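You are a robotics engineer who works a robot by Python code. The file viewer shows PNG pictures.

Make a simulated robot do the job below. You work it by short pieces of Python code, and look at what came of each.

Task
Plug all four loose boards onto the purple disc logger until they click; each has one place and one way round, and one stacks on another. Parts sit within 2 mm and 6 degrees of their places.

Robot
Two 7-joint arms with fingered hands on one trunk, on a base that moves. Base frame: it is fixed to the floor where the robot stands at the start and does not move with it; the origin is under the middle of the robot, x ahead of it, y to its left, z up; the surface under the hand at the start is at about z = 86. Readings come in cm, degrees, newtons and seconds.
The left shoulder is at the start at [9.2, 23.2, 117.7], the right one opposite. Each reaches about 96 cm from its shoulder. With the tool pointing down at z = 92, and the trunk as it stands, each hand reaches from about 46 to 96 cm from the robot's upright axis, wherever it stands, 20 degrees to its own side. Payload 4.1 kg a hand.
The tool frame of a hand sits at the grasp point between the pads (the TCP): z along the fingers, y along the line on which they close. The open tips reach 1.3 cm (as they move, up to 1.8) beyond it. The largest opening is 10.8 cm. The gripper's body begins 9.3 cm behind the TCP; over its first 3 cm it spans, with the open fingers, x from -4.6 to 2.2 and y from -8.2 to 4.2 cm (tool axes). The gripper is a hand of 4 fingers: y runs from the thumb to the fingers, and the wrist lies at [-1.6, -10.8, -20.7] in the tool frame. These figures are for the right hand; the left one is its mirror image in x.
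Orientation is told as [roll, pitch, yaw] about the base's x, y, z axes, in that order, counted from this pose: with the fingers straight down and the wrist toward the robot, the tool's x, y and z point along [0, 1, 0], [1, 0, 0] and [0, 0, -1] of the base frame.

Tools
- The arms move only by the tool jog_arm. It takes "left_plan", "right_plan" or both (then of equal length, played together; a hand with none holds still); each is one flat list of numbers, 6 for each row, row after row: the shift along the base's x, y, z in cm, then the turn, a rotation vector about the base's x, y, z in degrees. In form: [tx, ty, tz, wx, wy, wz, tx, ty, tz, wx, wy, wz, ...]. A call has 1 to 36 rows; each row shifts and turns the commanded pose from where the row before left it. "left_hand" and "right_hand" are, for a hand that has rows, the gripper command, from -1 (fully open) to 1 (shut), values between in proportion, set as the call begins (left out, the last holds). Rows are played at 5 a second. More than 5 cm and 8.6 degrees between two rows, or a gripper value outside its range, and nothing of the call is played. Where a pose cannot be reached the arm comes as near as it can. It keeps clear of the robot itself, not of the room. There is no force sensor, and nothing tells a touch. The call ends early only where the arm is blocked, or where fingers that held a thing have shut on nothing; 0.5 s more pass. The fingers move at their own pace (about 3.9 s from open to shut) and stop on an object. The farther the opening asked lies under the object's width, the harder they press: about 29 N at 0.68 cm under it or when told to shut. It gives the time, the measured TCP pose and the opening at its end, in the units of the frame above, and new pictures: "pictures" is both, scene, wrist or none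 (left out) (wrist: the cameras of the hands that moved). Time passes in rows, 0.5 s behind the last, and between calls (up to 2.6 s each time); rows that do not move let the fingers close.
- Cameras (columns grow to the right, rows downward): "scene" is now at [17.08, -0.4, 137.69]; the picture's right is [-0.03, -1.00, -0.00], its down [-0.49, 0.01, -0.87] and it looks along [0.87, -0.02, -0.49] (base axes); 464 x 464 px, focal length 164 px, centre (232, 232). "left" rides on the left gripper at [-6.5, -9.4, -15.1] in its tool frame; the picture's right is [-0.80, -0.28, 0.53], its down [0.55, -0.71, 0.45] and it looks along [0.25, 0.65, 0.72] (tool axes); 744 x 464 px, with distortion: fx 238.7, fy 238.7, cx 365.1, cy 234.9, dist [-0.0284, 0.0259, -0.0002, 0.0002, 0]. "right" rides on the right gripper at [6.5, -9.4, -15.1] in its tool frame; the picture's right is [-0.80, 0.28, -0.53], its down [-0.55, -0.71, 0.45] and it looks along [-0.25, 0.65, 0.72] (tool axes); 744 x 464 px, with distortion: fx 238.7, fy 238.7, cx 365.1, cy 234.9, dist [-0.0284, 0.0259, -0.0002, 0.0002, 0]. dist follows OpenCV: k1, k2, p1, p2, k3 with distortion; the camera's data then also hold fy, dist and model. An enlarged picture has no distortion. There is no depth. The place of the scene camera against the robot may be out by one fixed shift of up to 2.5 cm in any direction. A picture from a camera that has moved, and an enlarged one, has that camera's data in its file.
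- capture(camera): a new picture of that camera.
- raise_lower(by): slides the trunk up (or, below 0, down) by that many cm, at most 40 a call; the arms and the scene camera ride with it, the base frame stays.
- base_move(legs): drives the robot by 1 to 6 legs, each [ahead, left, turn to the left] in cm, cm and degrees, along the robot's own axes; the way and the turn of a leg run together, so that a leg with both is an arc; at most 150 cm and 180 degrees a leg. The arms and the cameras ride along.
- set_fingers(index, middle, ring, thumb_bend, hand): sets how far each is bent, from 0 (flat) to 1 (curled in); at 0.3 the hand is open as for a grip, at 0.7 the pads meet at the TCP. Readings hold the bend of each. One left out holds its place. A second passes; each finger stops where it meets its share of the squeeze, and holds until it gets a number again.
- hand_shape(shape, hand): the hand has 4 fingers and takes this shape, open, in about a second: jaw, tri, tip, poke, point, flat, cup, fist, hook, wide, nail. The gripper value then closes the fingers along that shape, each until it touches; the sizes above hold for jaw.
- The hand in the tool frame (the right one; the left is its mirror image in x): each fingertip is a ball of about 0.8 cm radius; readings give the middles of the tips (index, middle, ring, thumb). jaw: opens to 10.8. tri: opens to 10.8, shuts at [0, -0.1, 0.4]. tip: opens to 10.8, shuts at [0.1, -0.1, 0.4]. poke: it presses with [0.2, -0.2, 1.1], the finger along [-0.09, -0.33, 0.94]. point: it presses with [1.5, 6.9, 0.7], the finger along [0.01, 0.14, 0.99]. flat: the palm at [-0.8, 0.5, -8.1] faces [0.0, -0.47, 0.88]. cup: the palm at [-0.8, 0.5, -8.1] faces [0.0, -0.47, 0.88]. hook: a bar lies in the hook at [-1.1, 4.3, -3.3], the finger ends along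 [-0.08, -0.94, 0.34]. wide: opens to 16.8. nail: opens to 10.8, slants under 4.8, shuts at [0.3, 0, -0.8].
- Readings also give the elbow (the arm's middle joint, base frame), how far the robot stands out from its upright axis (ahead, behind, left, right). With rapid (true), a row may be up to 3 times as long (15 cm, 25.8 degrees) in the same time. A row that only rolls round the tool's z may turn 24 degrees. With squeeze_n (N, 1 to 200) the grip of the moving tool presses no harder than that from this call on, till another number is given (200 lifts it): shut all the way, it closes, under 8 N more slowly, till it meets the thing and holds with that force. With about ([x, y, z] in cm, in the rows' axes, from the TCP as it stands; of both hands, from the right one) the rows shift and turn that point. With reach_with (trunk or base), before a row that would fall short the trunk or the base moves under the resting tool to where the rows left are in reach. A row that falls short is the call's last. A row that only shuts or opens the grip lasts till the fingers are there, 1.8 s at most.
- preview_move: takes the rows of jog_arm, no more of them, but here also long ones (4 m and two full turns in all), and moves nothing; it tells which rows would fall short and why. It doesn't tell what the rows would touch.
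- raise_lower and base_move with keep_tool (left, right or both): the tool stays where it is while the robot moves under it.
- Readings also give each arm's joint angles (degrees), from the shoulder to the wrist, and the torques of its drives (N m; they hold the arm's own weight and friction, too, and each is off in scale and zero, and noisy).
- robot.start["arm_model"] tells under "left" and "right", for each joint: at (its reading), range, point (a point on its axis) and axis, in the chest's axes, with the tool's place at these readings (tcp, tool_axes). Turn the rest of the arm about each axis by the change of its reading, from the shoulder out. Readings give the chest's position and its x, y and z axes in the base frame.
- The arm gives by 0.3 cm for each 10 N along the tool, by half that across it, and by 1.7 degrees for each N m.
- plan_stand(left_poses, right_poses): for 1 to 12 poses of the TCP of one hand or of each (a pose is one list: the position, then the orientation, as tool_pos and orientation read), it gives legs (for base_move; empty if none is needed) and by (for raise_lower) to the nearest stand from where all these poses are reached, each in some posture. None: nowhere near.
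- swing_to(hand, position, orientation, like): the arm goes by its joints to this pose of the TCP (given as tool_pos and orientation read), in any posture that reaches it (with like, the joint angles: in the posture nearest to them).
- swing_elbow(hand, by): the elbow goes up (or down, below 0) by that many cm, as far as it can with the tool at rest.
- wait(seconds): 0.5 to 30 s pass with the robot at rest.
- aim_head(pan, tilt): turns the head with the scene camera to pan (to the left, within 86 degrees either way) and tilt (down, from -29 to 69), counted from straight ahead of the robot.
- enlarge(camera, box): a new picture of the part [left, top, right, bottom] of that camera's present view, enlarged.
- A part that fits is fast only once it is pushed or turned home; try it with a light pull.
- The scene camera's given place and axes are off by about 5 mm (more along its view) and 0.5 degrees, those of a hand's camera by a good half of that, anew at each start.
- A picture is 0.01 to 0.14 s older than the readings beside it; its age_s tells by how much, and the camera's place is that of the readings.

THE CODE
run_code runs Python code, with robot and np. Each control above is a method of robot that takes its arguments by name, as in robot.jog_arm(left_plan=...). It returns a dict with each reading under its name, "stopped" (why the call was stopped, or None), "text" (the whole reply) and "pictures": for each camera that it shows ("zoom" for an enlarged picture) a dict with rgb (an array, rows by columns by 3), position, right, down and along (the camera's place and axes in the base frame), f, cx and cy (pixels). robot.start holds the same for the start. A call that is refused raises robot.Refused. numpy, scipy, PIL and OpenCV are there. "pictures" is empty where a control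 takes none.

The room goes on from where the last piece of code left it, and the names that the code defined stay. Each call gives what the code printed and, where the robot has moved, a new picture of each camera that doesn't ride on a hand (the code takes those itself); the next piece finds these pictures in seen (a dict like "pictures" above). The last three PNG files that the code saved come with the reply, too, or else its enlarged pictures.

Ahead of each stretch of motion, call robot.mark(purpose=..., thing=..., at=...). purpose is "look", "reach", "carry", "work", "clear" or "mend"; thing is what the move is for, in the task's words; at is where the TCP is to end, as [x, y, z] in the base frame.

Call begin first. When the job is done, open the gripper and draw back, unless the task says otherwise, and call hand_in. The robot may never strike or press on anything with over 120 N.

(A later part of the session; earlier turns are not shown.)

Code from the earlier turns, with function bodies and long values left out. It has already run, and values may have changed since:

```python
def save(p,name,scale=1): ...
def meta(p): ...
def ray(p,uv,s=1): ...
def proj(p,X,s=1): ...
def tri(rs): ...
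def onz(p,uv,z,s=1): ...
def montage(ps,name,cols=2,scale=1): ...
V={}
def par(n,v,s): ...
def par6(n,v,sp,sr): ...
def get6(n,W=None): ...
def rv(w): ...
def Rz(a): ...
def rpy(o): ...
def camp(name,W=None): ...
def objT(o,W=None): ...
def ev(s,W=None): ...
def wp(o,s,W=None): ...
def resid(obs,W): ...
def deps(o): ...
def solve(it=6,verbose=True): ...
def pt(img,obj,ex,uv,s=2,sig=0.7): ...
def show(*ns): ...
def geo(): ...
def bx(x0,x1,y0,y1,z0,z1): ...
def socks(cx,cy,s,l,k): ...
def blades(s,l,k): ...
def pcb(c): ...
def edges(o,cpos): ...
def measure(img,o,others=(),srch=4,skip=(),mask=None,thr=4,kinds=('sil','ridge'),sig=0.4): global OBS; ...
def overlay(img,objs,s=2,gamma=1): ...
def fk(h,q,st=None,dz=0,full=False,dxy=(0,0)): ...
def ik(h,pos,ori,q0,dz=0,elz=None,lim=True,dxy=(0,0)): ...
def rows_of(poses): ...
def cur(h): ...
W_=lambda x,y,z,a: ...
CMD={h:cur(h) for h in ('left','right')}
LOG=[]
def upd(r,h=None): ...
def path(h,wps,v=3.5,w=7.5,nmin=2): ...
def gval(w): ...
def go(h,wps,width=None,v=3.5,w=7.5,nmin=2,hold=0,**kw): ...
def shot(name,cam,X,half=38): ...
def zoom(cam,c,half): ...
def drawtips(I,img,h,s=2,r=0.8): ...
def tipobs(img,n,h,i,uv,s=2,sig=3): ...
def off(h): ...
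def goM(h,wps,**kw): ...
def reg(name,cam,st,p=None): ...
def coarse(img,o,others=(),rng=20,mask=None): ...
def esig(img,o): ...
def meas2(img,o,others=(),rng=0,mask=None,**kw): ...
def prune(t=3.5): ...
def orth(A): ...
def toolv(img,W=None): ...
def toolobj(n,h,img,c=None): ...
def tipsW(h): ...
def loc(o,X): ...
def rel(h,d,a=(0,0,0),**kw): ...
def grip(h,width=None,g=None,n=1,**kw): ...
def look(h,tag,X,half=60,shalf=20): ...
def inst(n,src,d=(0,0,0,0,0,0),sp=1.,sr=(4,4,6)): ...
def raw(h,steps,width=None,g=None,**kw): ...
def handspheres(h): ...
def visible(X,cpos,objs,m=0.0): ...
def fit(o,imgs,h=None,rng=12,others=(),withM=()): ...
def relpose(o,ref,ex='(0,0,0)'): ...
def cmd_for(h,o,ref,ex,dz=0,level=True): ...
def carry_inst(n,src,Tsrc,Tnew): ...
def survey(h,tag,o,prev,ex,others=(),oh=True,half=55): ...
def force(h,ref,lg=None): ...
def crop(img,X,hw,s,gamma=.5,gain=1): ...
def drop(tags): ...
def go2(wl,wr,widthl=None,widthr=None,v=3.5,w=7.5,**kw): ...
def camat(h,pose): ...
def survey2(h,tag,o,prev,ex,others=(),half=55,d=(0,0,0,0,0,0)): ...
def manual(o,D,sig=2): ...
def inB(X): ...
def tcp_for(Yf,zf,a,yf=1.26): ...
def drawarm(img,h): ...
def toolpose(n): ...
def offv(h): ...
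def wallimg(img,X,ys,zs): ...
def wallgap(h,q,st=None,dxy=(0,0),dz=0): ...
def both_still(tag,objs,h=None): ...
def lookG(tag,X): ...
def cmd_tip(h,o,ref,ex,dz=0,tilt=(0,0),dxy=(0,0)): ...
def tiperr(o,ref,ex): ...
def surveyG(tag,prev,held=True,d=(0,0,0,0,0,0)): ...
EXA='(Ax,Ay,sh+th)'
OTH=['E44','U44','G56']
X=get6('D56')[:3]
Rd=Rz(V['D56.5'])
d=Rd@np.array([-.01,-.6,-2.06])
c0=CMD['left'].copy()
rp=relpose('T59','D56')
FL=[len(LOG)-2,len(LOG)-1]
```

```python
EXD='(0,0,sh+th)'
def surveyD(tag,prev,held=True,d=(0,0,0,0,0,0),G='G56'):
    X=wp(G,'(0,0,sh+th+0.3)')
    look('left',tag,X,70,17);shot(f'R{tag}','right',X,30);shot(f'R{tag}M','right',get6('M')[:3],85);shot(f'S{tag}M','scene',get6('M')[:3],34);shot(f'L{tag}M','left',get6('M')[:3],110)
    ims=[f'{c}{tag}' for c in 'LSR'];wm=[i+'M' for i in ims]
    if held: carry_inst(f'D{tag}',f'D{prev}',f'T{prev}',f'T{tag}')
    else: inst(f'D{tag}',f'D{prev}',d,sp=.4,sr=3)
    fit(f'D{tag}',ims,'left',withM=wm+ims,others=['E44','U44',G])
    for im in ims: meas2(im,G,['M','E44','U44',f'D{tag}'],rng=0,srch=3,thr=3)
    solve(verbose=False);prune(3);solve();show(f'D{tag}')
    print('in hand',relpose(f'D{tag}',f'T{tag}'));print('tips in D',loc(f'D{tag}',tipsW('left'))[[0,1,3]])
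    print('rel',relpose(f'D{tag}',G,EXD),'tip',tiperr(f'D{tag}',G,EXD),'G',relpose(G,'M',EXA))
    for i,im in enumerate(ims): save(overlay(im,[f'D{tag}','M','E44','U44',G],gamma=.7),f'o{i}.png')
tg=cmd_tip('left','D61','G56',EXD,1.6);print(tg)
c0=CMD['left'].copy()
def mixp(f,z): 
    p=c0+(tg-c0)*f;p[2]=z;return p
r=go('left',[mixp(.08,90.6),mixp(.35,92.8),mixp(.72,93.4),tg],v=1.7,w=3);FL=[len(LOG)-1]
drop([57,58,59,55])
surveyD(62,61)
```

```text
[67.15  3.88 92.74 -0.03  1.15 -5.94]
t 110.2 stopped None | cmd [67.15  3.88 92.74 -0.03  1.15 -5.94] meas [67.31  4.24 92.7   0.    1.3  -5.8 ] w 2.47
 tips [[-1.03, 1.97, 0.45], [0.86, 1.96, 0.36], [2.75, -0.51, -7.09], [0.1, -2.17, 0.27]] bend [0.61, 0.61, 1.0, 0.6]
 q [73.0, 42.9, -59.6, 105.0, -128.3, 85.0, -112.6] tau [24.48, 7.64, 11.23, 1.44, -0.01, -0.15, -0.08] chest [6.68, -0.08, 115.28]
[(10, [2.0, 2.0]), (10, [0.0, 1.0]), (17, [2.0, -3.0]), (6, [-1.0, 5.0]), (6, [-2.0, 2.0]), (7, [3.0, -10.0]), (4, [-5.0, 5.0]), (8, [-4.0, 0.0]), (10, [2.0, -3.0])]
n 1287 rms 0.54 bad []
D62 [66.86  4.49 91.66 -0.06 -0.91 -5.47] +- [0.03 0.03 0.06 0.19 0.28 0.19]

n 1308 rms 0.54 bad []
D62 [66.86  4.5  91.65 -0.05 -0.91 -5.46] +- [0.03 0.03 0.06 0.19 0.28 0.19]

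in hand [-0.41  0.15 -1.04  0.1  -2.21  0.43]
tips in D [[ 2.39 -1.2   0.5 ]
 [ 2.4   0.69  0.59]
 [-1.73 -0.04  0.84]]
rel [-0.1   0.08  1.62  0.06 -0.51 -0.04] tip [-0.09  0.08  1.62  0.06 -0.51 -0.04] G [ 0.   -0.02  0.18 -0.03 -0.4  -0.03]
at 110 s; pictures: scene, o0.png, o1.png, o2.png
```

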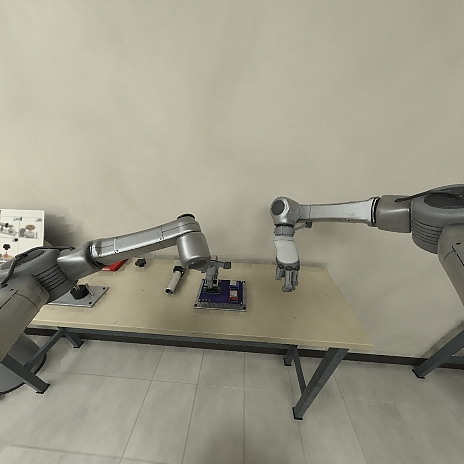

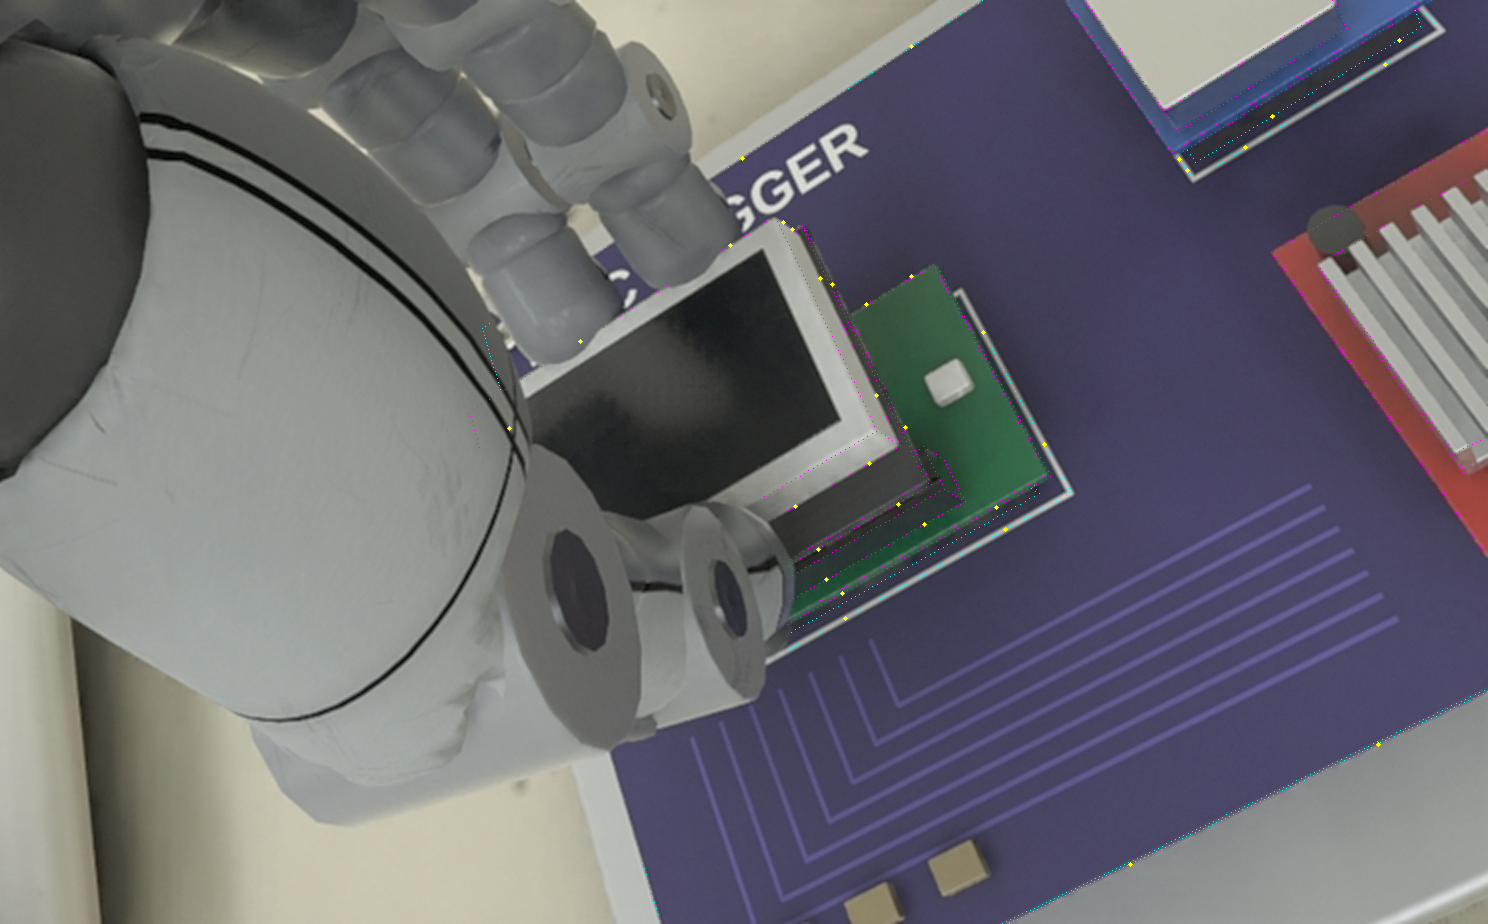

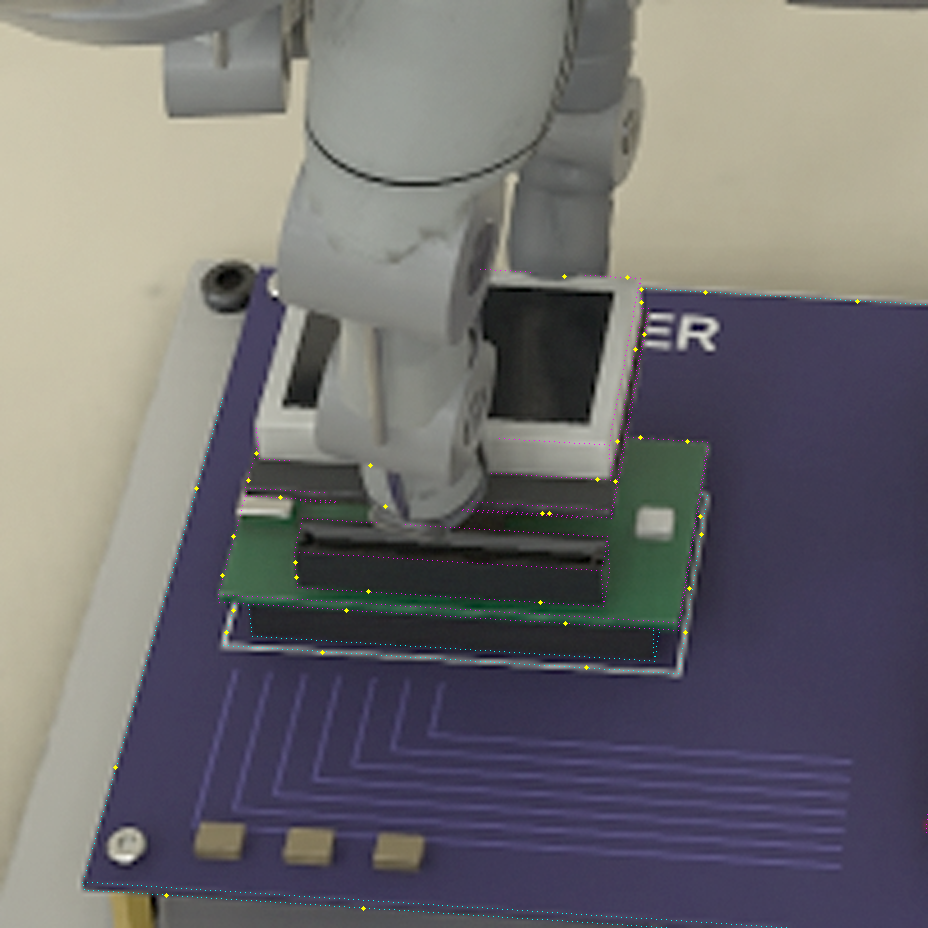

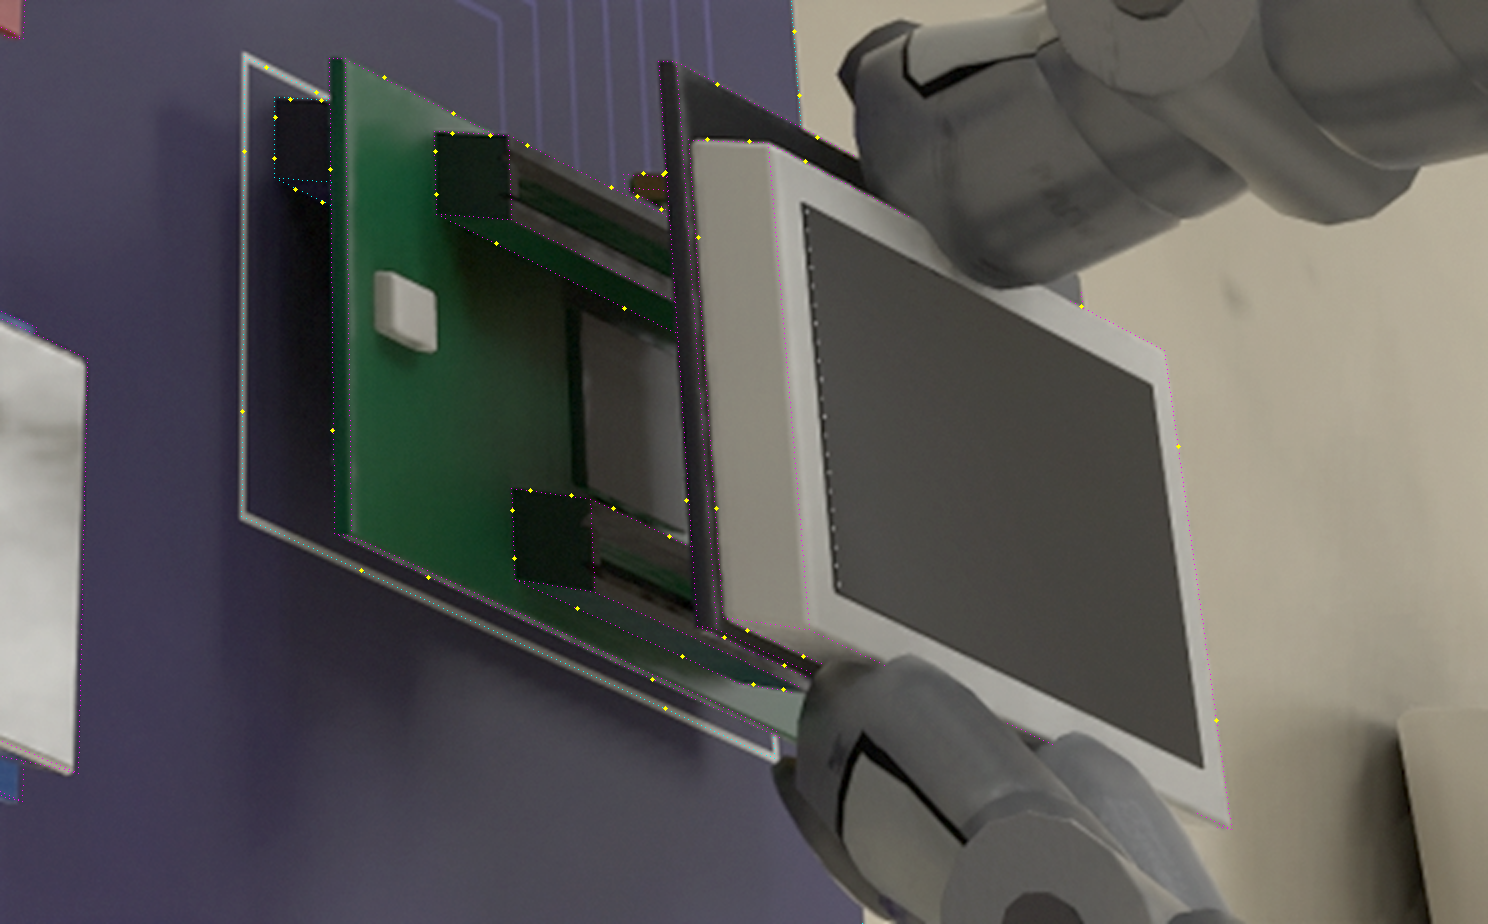

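```python
r=raw('left',[(.02,-.02,-.2,0,.2),(.02,-.02,-.3,0,.2),(0,0,-.18)]);print(force('left',FL));FL=[len(LOG)-2,len(LOG)-1]
surveyD(63,62)
```

```text
t 111.4 stopped None | cmd [67.19  3.84 92.06 -0.03  1.55 -5.94] meas [67.17  4.07 92.09 -0.2   1.8  -5.8 ] w 2.47
 tips [[-1.03, 1.97, 0.45], [0.86, 1.96, 0.36], [2.75, -0.51, -7.09], [0.1, -2.17, 0.27]] bend [0.61, 0.61, 1.0, 0.6]
 q [72.7, 42.4, -59.9, 104.3, -128.3, 84.7, -112.7] tau [23.1, 8.19, 11.74, 1.64, 0.18, -0.18, -0.1] chest [6.68, -0.08, 115.28]
[ 0.66 -0.08 -0.33]
[(9, [0.0, -3.0]), (10, [0.0, 1.0]), (17, [2.0, -2.0]), (7, [3.0, -6.0]), (6, [-2.0, 2.0]), (6, [3.0, -8.0]), (6, [-2.0, -1.0]), (7, [-4.0, -1.0]), (11, [-1.0, 8.0])]
n 1384 rms 0.55 bad []
D63 [66.85  4.31 91.    0.08 -0.34 -5.53] +- [0.03 0.03 0.05 0.2  0.31 0.2 ]

n 1403 rms 0.55 bad []
D63 [66.85  4.31 91.    0.09 -0.33 -5.52] +- [0.03 0.03 0.05 0.2  0.31 0.19]

in hand [-0.41  0.15 -1.04  0.3  -2.16  0.4 ]
tips in D [[ 2.39 -1.2   0.5 ]
 [ 2.4   0.69  0.58]
 [-1.73 -0.04  0.83]]
rel [-0.1  -0.1   0.96  0.15  0.02 -0.1 ] tip [-0.1  -0.1   0.96  0.15  0.02 -0.1 ] G [ 0.   -0.03  0.18 -0.03 -0.34 -0.01]
at 111 s; pictures: scene, o0.png, o1.png, o2.png
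```

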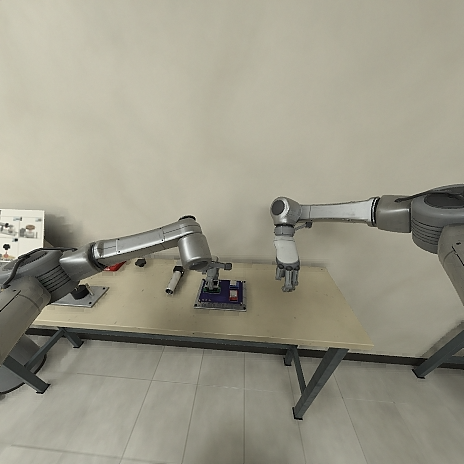

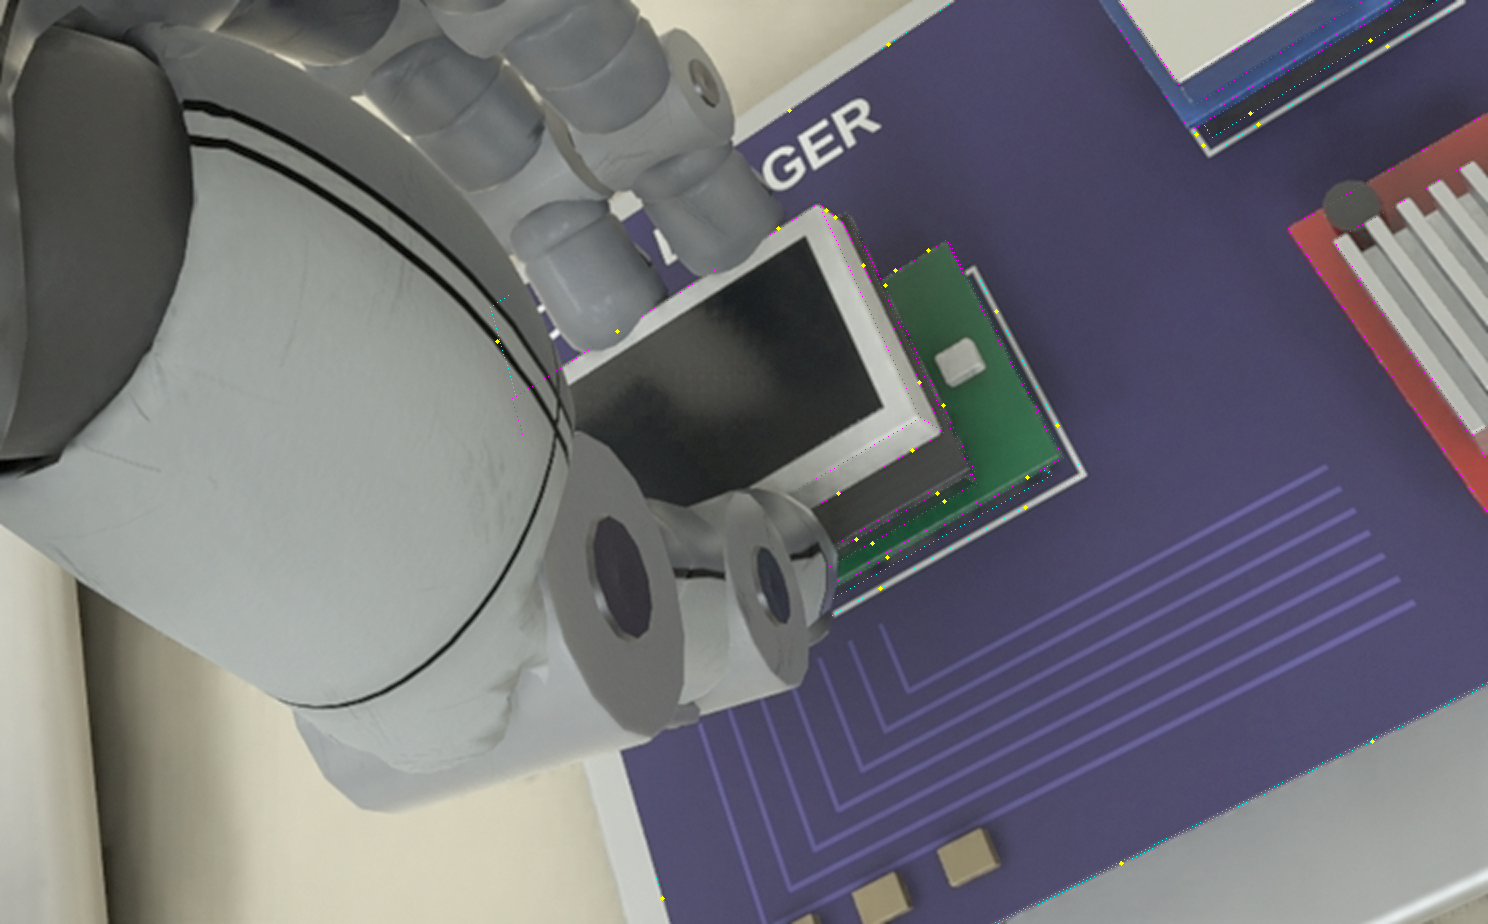

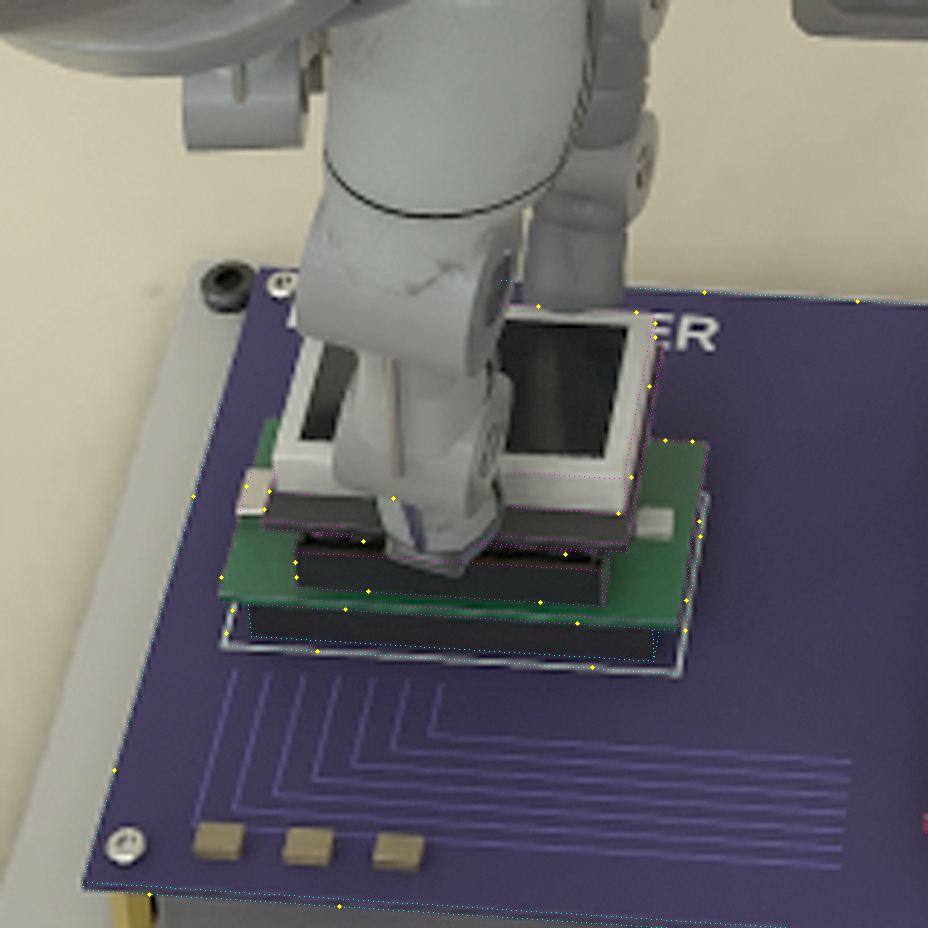

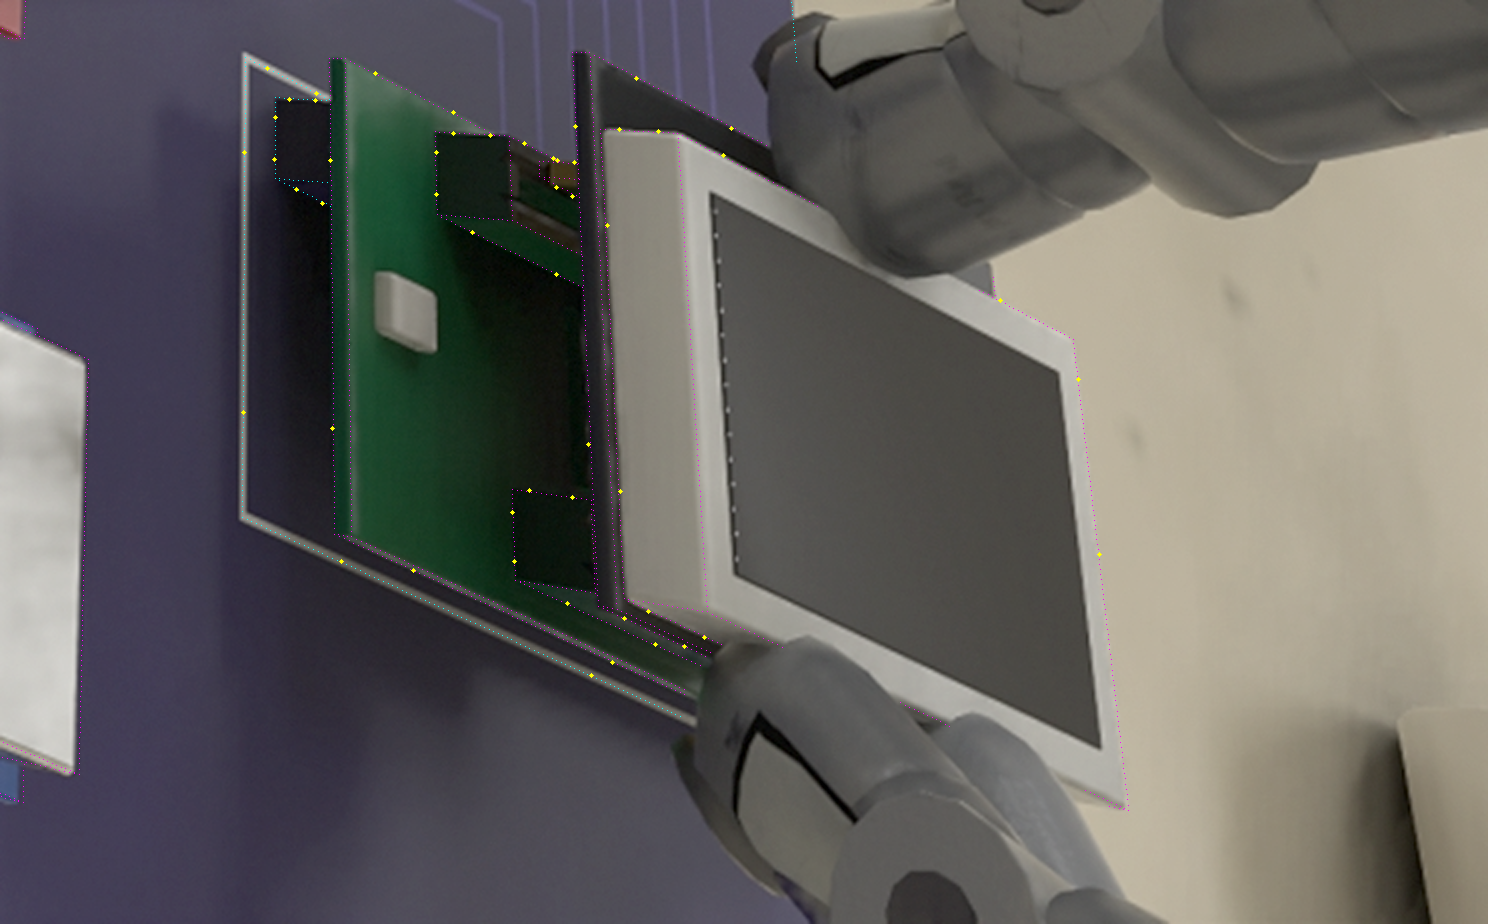

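```python
d=objT('G56')[0]@np.array([.10,.10,-.10])
r=raw('left',[d*[.6,.6,.3],d*[.4,.4,.7]]);print(force('left',FL));FL=[len(LOG)-3,len(LOG)-2,len(LOG)-1]
surveyD(64,63)
```

```text
t 111.9 stopped None | cmd [67.3   3.93 91.96 -0.03  1.55 -5.94] meas [67.26  4.07 92.1  -0.2   1.8  -5.8 ] w 2.47
 tips [[-1.03, 1.97, 0.45], [0.86, 1.96, 0.36], [2.75, -0.51, -7.09], [0.1, -2.17, 0.27]] bend [0.61, 0.61, 1.0, 0.6]
 q [72.7, 42.5, -59.9, 104.1, -128.3, 84.5, -112.9] tau [23.8, 7.88, 11.85, 1.21, 0.12, -0.25, -0.11] chest [6.69, -0.08, 115.28]
[-0.31  0.18 -0.25]
[(9, [2.0, 1.0]), (10, [0.0, 1.0]), (17, [2.0, -2.0]), (6, [-2.0, 3.0]), (6, [-2.0, 2.0]), (6, [3.0, -7.0]), (6, [-5.0, -1.0]), (7, [-6.0, -1.0]), (11, [2.0, 11.0])]
n 1480 rms 0.55 bad []
D64 [66.96  4.37 91.01  0.02 -0.63 -5.53] +- [0.03 0.03 0.05 0.18 0.3  0.19]

n 1500 rms 0.55 bad []
D64 [66.96  4.38 91.01  0.02 -0.62 -5.52] +- [0.03 0.03 0.05 0.18 0.3  0.19]

in hand [-0.39  0.16 -1.06  0.17 -2.44  0.35]
tips in D [[ 2.38 -1.2   0.51]
 [ 2.38  0.69  0.59]
 [-1.74 -0.05  0.86]]
rel [ 0.01 -0.03  0.96  0.12 -0.29 -0.09] tip [ 0.01 -0.02  0.96  0.12 -0.29 -0.09] G [ 0.   -0.03  0.18 -0.04 -0.32 -0.01]
at 112 s; pictures: scene, o0.png, o1.png, o2.png
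```

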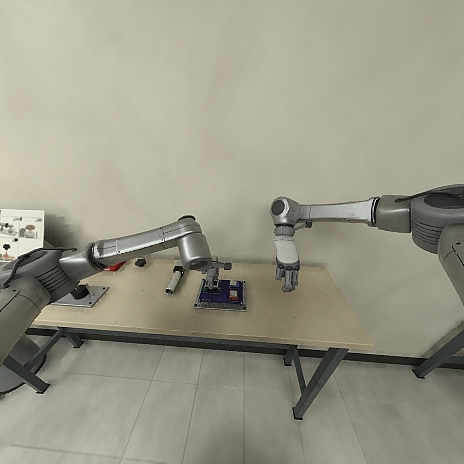

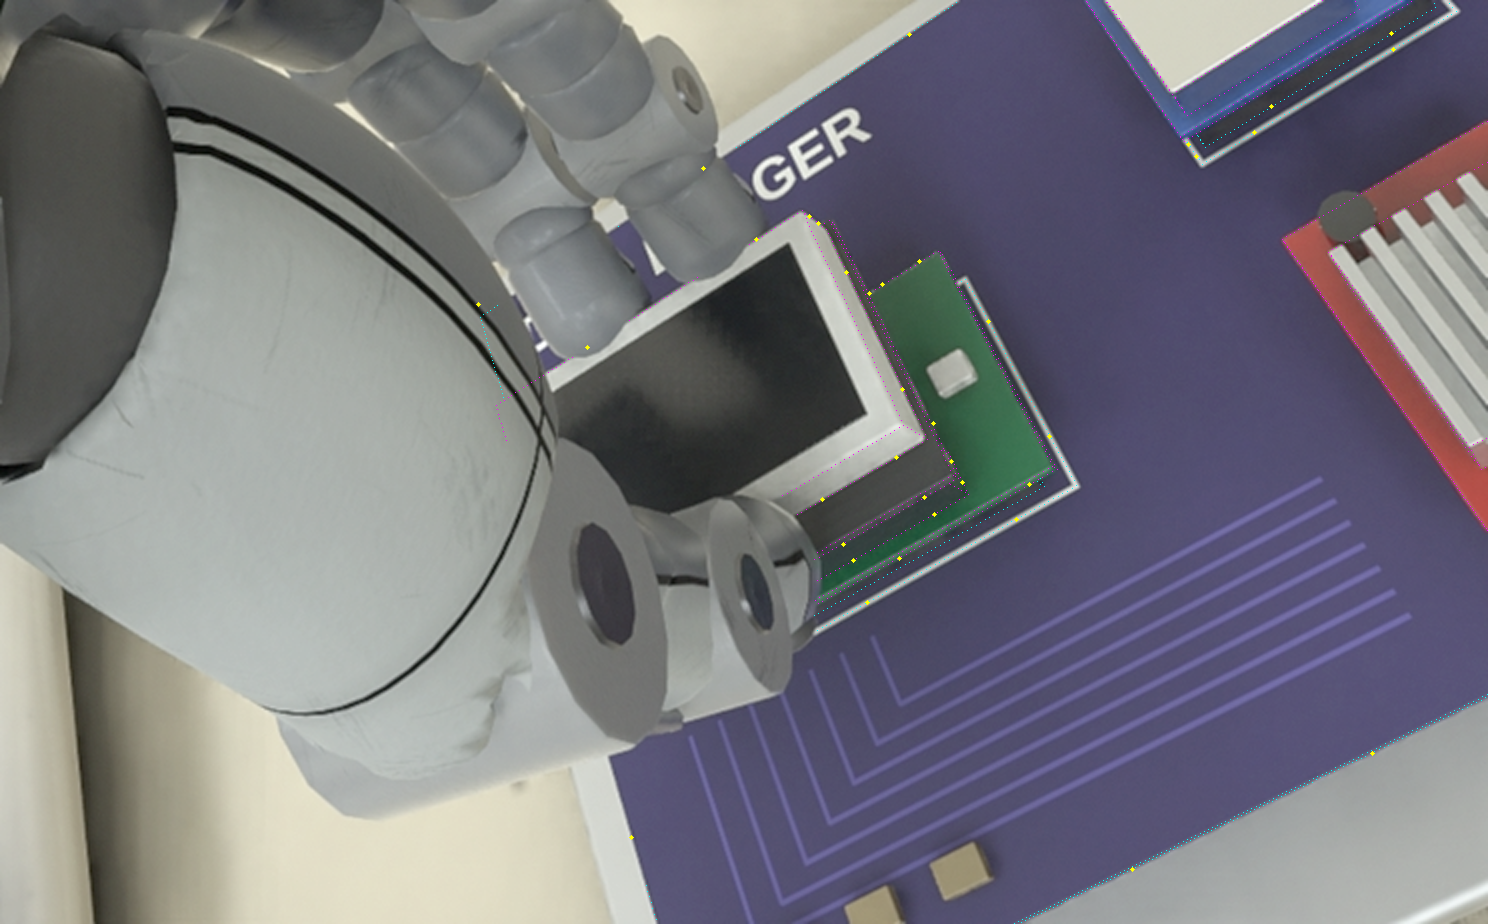

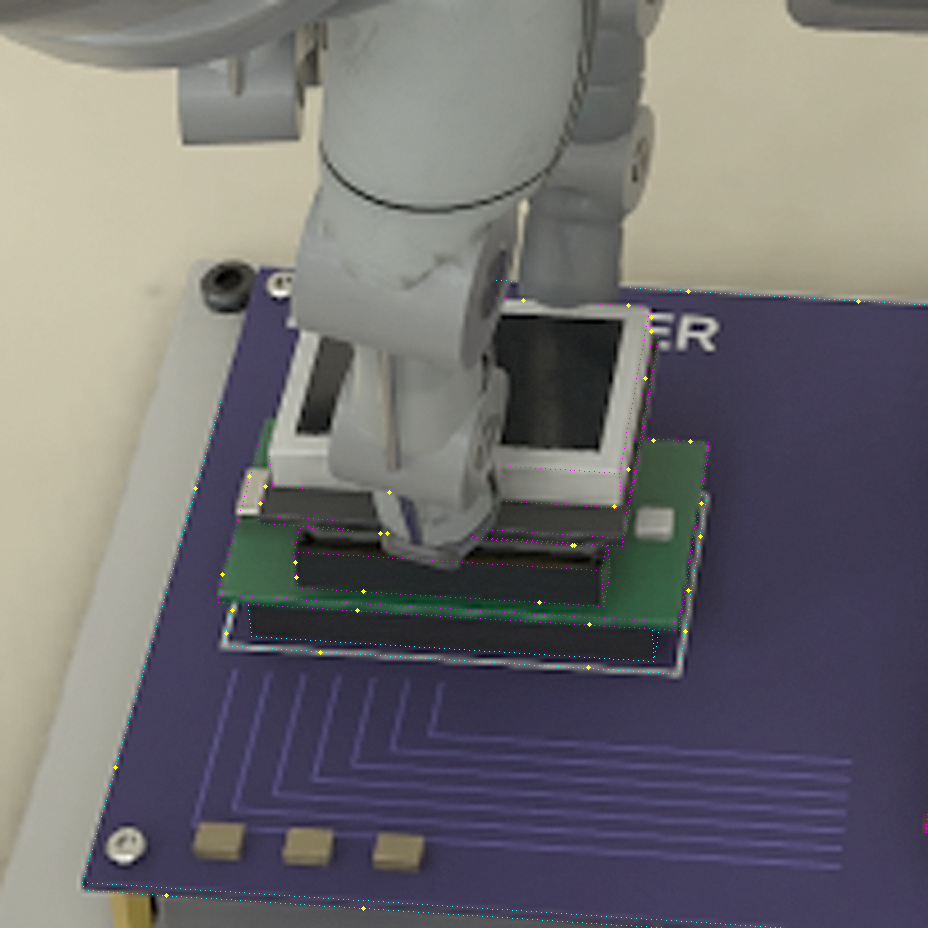

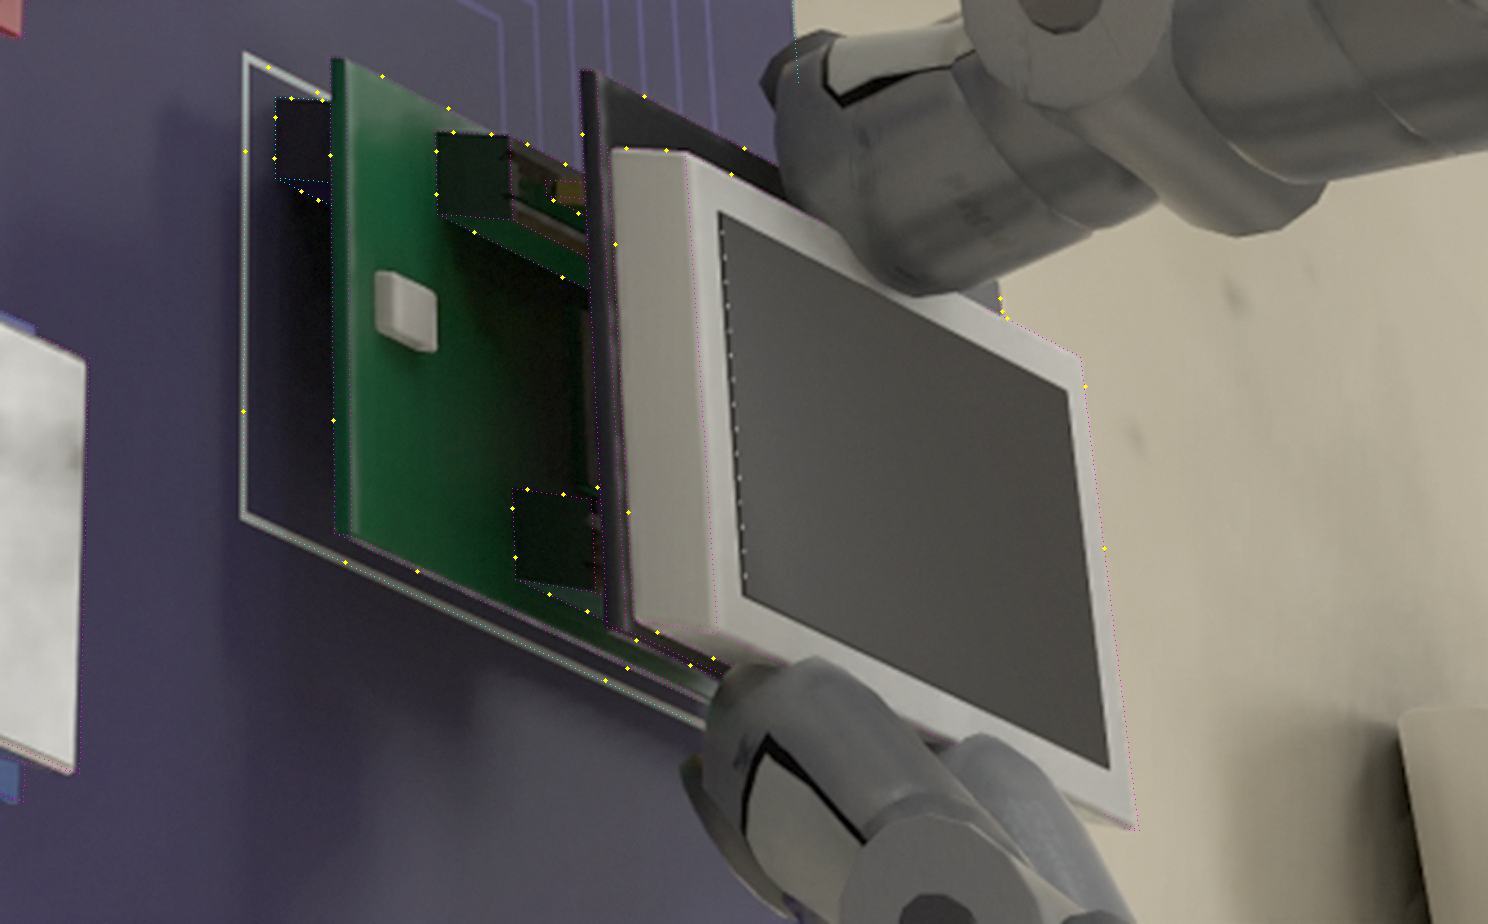

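```python
robot.mark(purpose='work',thing='display board',at=[67.3,4.1,91.2])
FL=[len(LOG)-3,len(LOG)-2,len(LOG)-1]
r=raw('left',[(0,0,-.1),(0,0,-.15),(0,0,-.15),(0,0,-.15),(0,0,-.15)]);print(force('left',FL))
drop([62,60,61])
surveyD(65,64)
```

```text
t 113.1 stopped None | cmd [67.3   3.93 91.26 -0.03  1.55 -5.94] meas [67.32  4.09 91.63 -0.2   1.8  -5.8 ] w 2.52
 tips [[-0.93, 1.96, 0.4], [0.86, 1.96, 0.36], [2.75, -0.51, -7.09], [0.1, -2.34, 0.38]] bend [0.61, 0.62, 1.0, 0.59]
 q [72.3, 42.4, -60.3, 104.0, -128.8, 84.0, -112.8] tau [20.68, 7.64, 8.64, 1.27, -0.03, 0.17, -0.07] chest [6.56, -0.16, 115.39]
[-0.71 -0.1   6.71]
[(8, [-2.0, 0.0]), (10, [0.0, 1.0]), (16, [2.0, -1.0]), (7, [-1.0, -1.0]), (6, [-2.0, 2.0]), (6, [3.0, -6.0]), (6, [-5.0, 1.0]), (6, [-6.0, -2.0]), (8, [7.0, 5.0])]
n 1431 rms 0.56 bad []
D65 [66.96  4.39 90.6  -0.68  0.86 -5.59] +- [0.03 0.03 0.06 0.18 0.3  0.16]

n 1450 rms 0.56 bad []
D65 [66.96  4.39 90.6  -0.68  0.87 -5.58] +- [0.03 0.03 0.06 0.18 0.3  0.16]

in hand [-0.45  0.15 -0.94 -0.58 -1.05  0.33]
tips in D [[ 2.41 -1.1   0.49]
 [ 2.42  0.69  0.55]
 [-1.88 -0.04  0.6 ]]
rel [ 0.   -0.01  0.56 -0.73  1.11 -0.15] tip [-0.02 -0.02  0.56 -0.73  1.11 -0.15] G [ 0.   -0.03  0.18 -0.03 -0.31 -0.02]
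at 113 s; pictures: scene, o0.png, o1.png, o2.png
```

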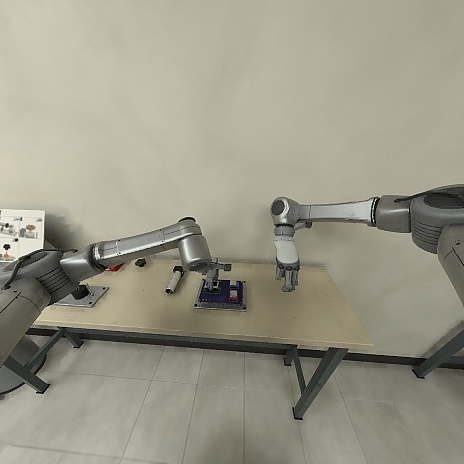

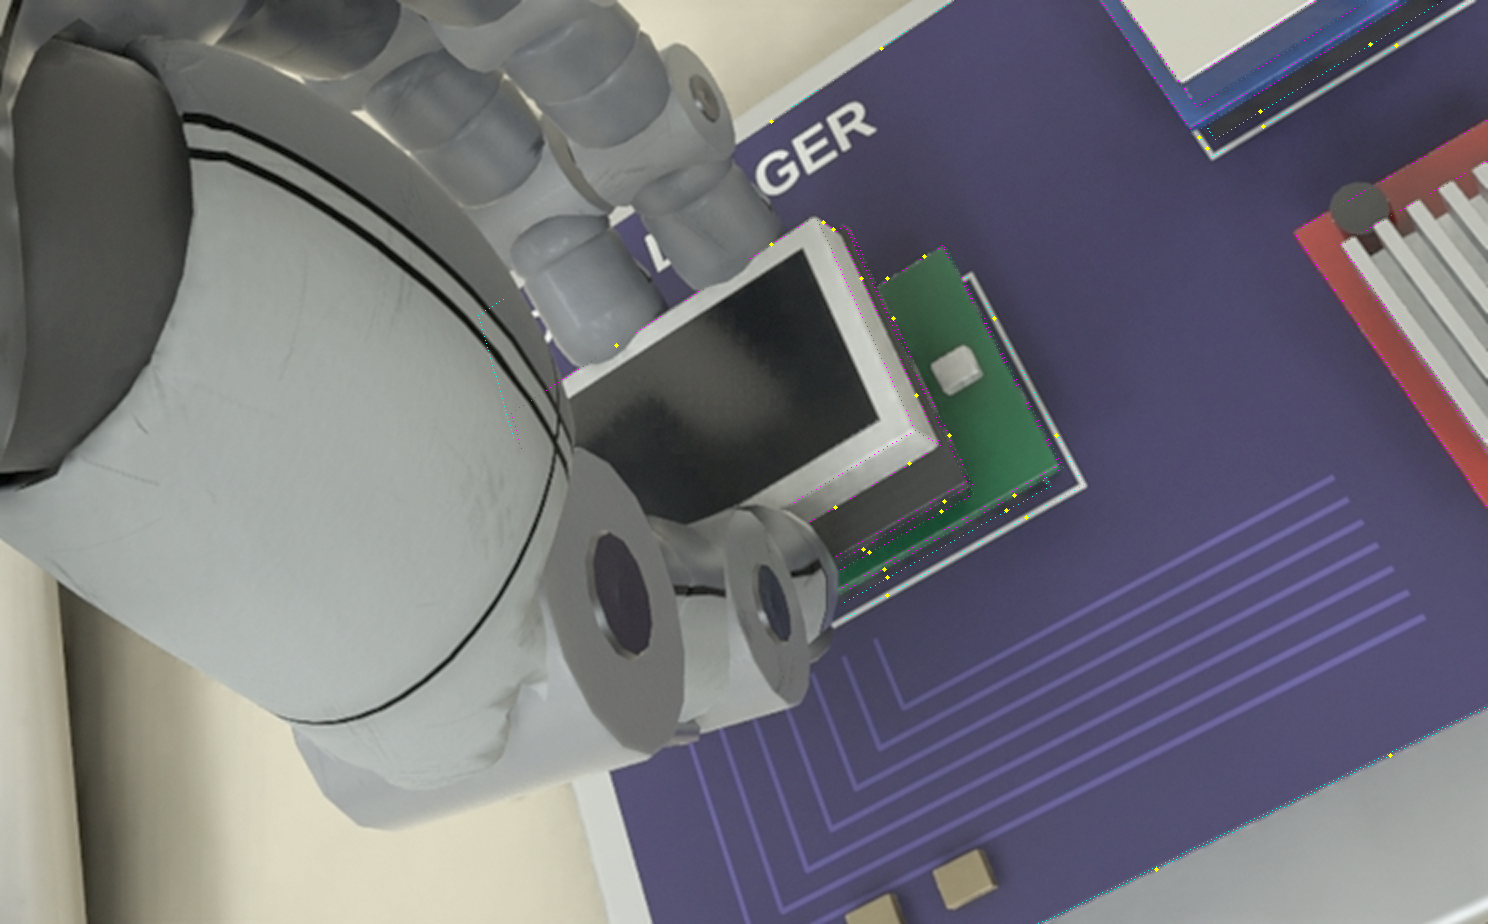

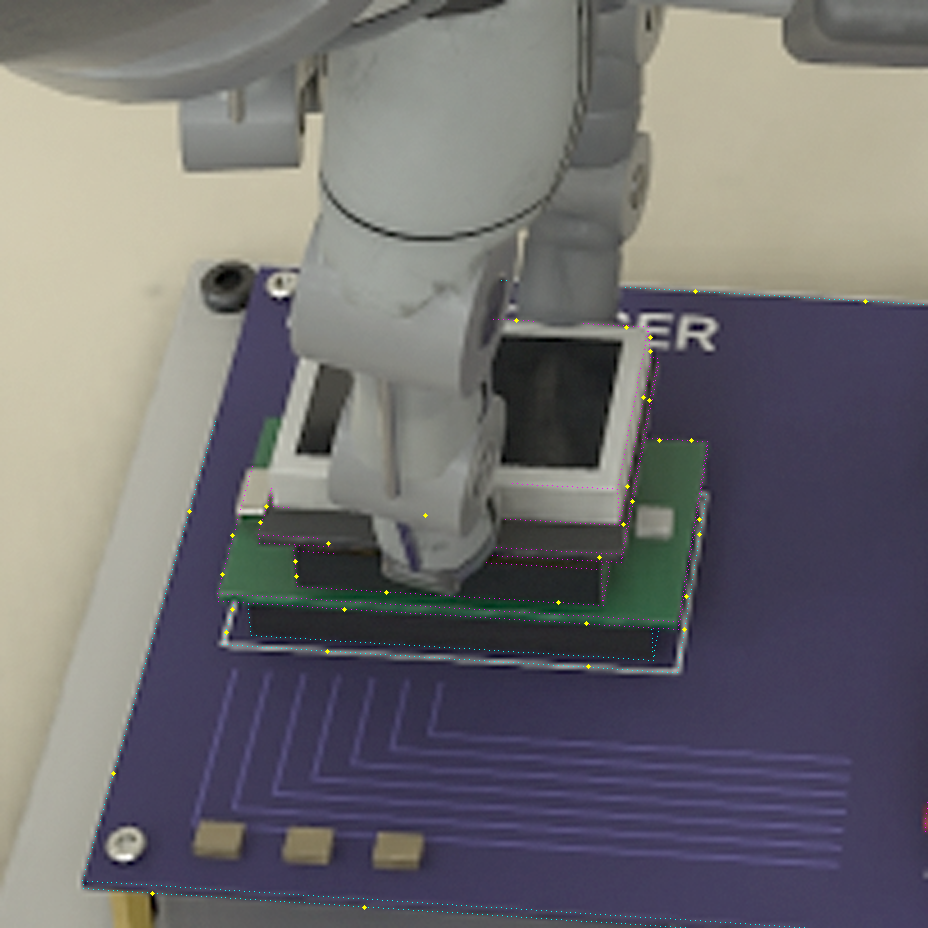

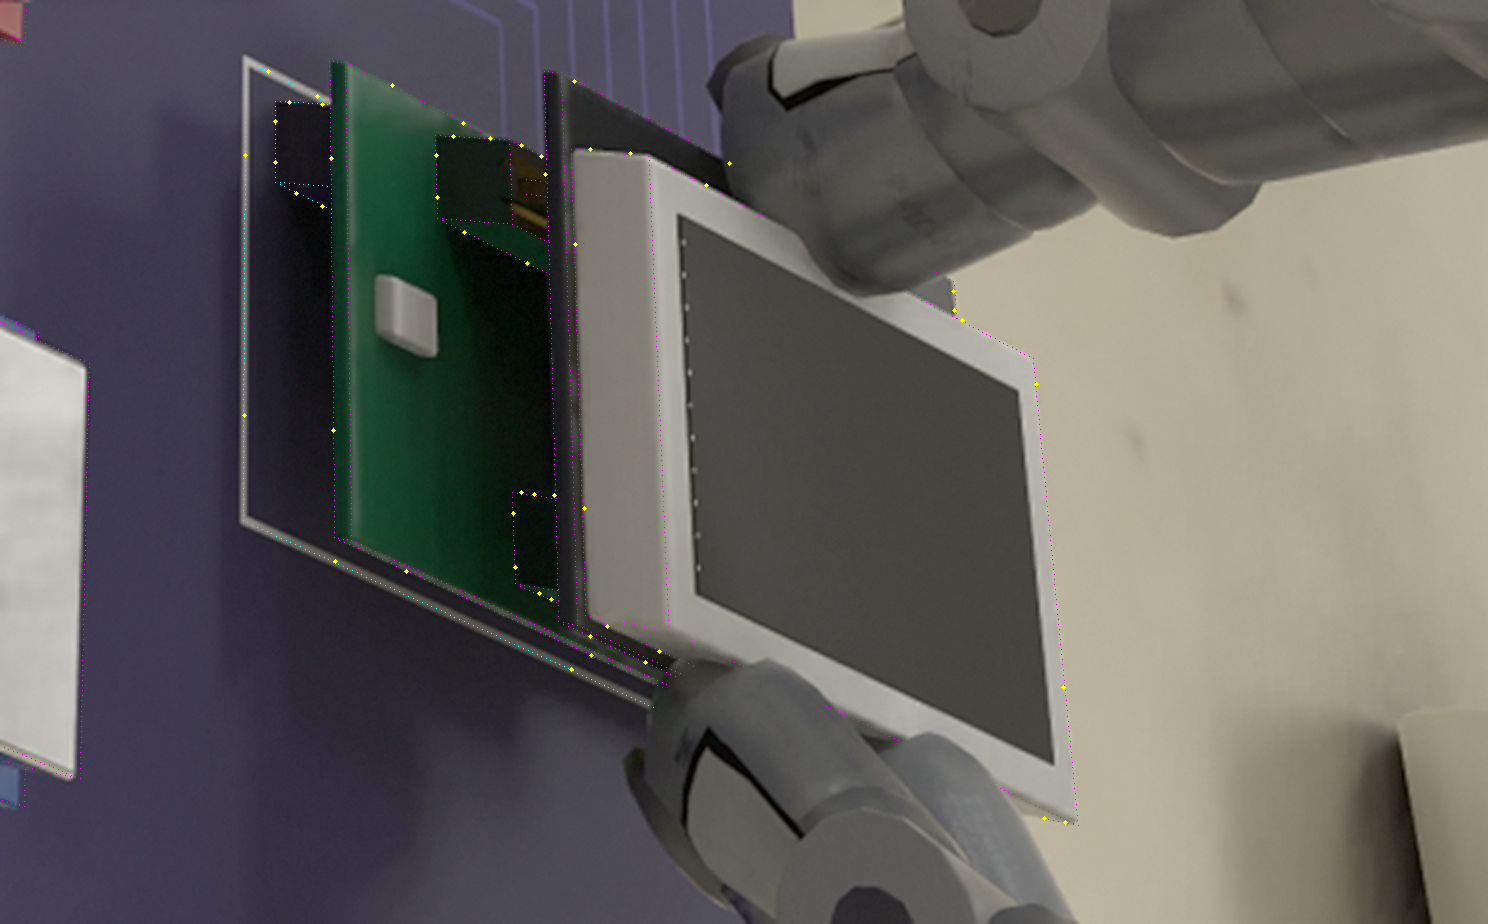

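```python
r=raw('left',[(0,0,-.1,.2,-.2),(0,0,-.15,.2,-.3),(0,0,-.15,0,-.2),(0,0,-.15),(0,0,-.15),(0,0,-.15),(0,0,-.1)],g=1,squeeze_n=16);print(force('left',FL))
drop([63])
surveyD(66,65)
```

```text
t 114.6 stopped None | cmd [67.3   3.93 90.31  0.37  0.85 -5.94] meas [67.33  4.17 91.23  0.4   1.   -5.9 ] w 2.31
 tips [[-1.04, 1.83, 0.38], [1.03, 1.75, 0.39], [2.75, -0.51, -7.09], [0.1, -2.34, 0.38]] bend [0.62, 0.62, 1.0, 0.6]
 q [72.1, 42.1, -60.9, 104.1, -130.1, 83.9, -112.5] tau [16.05, 4.51, 5.12, 0.34, 0.33, 0.05, -0.11] chest [6.36, 0.01, 115.36]
[-2.23  2.71 17.35]
[(10, [1.0, -2.0]), (10, [0.0, 1.0]), (16, [1.0, 0.0]), (8, [-2.0, -4.0]), (6, [-2.0, 3.0]), (5, [5.0, -5.0]), (6, [-1.0, 0.0]), (7, [-1.0, 1.0]), (9, [-2.0, 6.0])]
n 1430 rms 0.56 bad []
D66 [66.95  4.42 90.23  0.3  -0.41 -5.45] +- [0.03 0.03 0.06 0.19 0.32 0.2 ]

n 1444 rms 0.56 bad []
D66 [66.95  4.42 90.23  0.32 -0.42 -5.43] +- [0.03 0.03 0.06 0.19 0.32 0.2 ]

in hand [-0.49  0.17 -0.91 -0.1  -1.43  0.53]
tips in D [[ 2.32 -1.24  0.47]
 [ 2.26  0.83  0.46]
 [-1.84 -0.06  0.57]]
rel [-0.01  0.02  0.18  0.41 -0.06  0.03] tip [-0.01  0.03  0.18  0.41 -0.06  0.03] G [ 0.01 -0.03  0.18 -0.06 -0.32 -0.04]
at 115 s; pictures: scene, o0.png, o1.png, o2.png
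```

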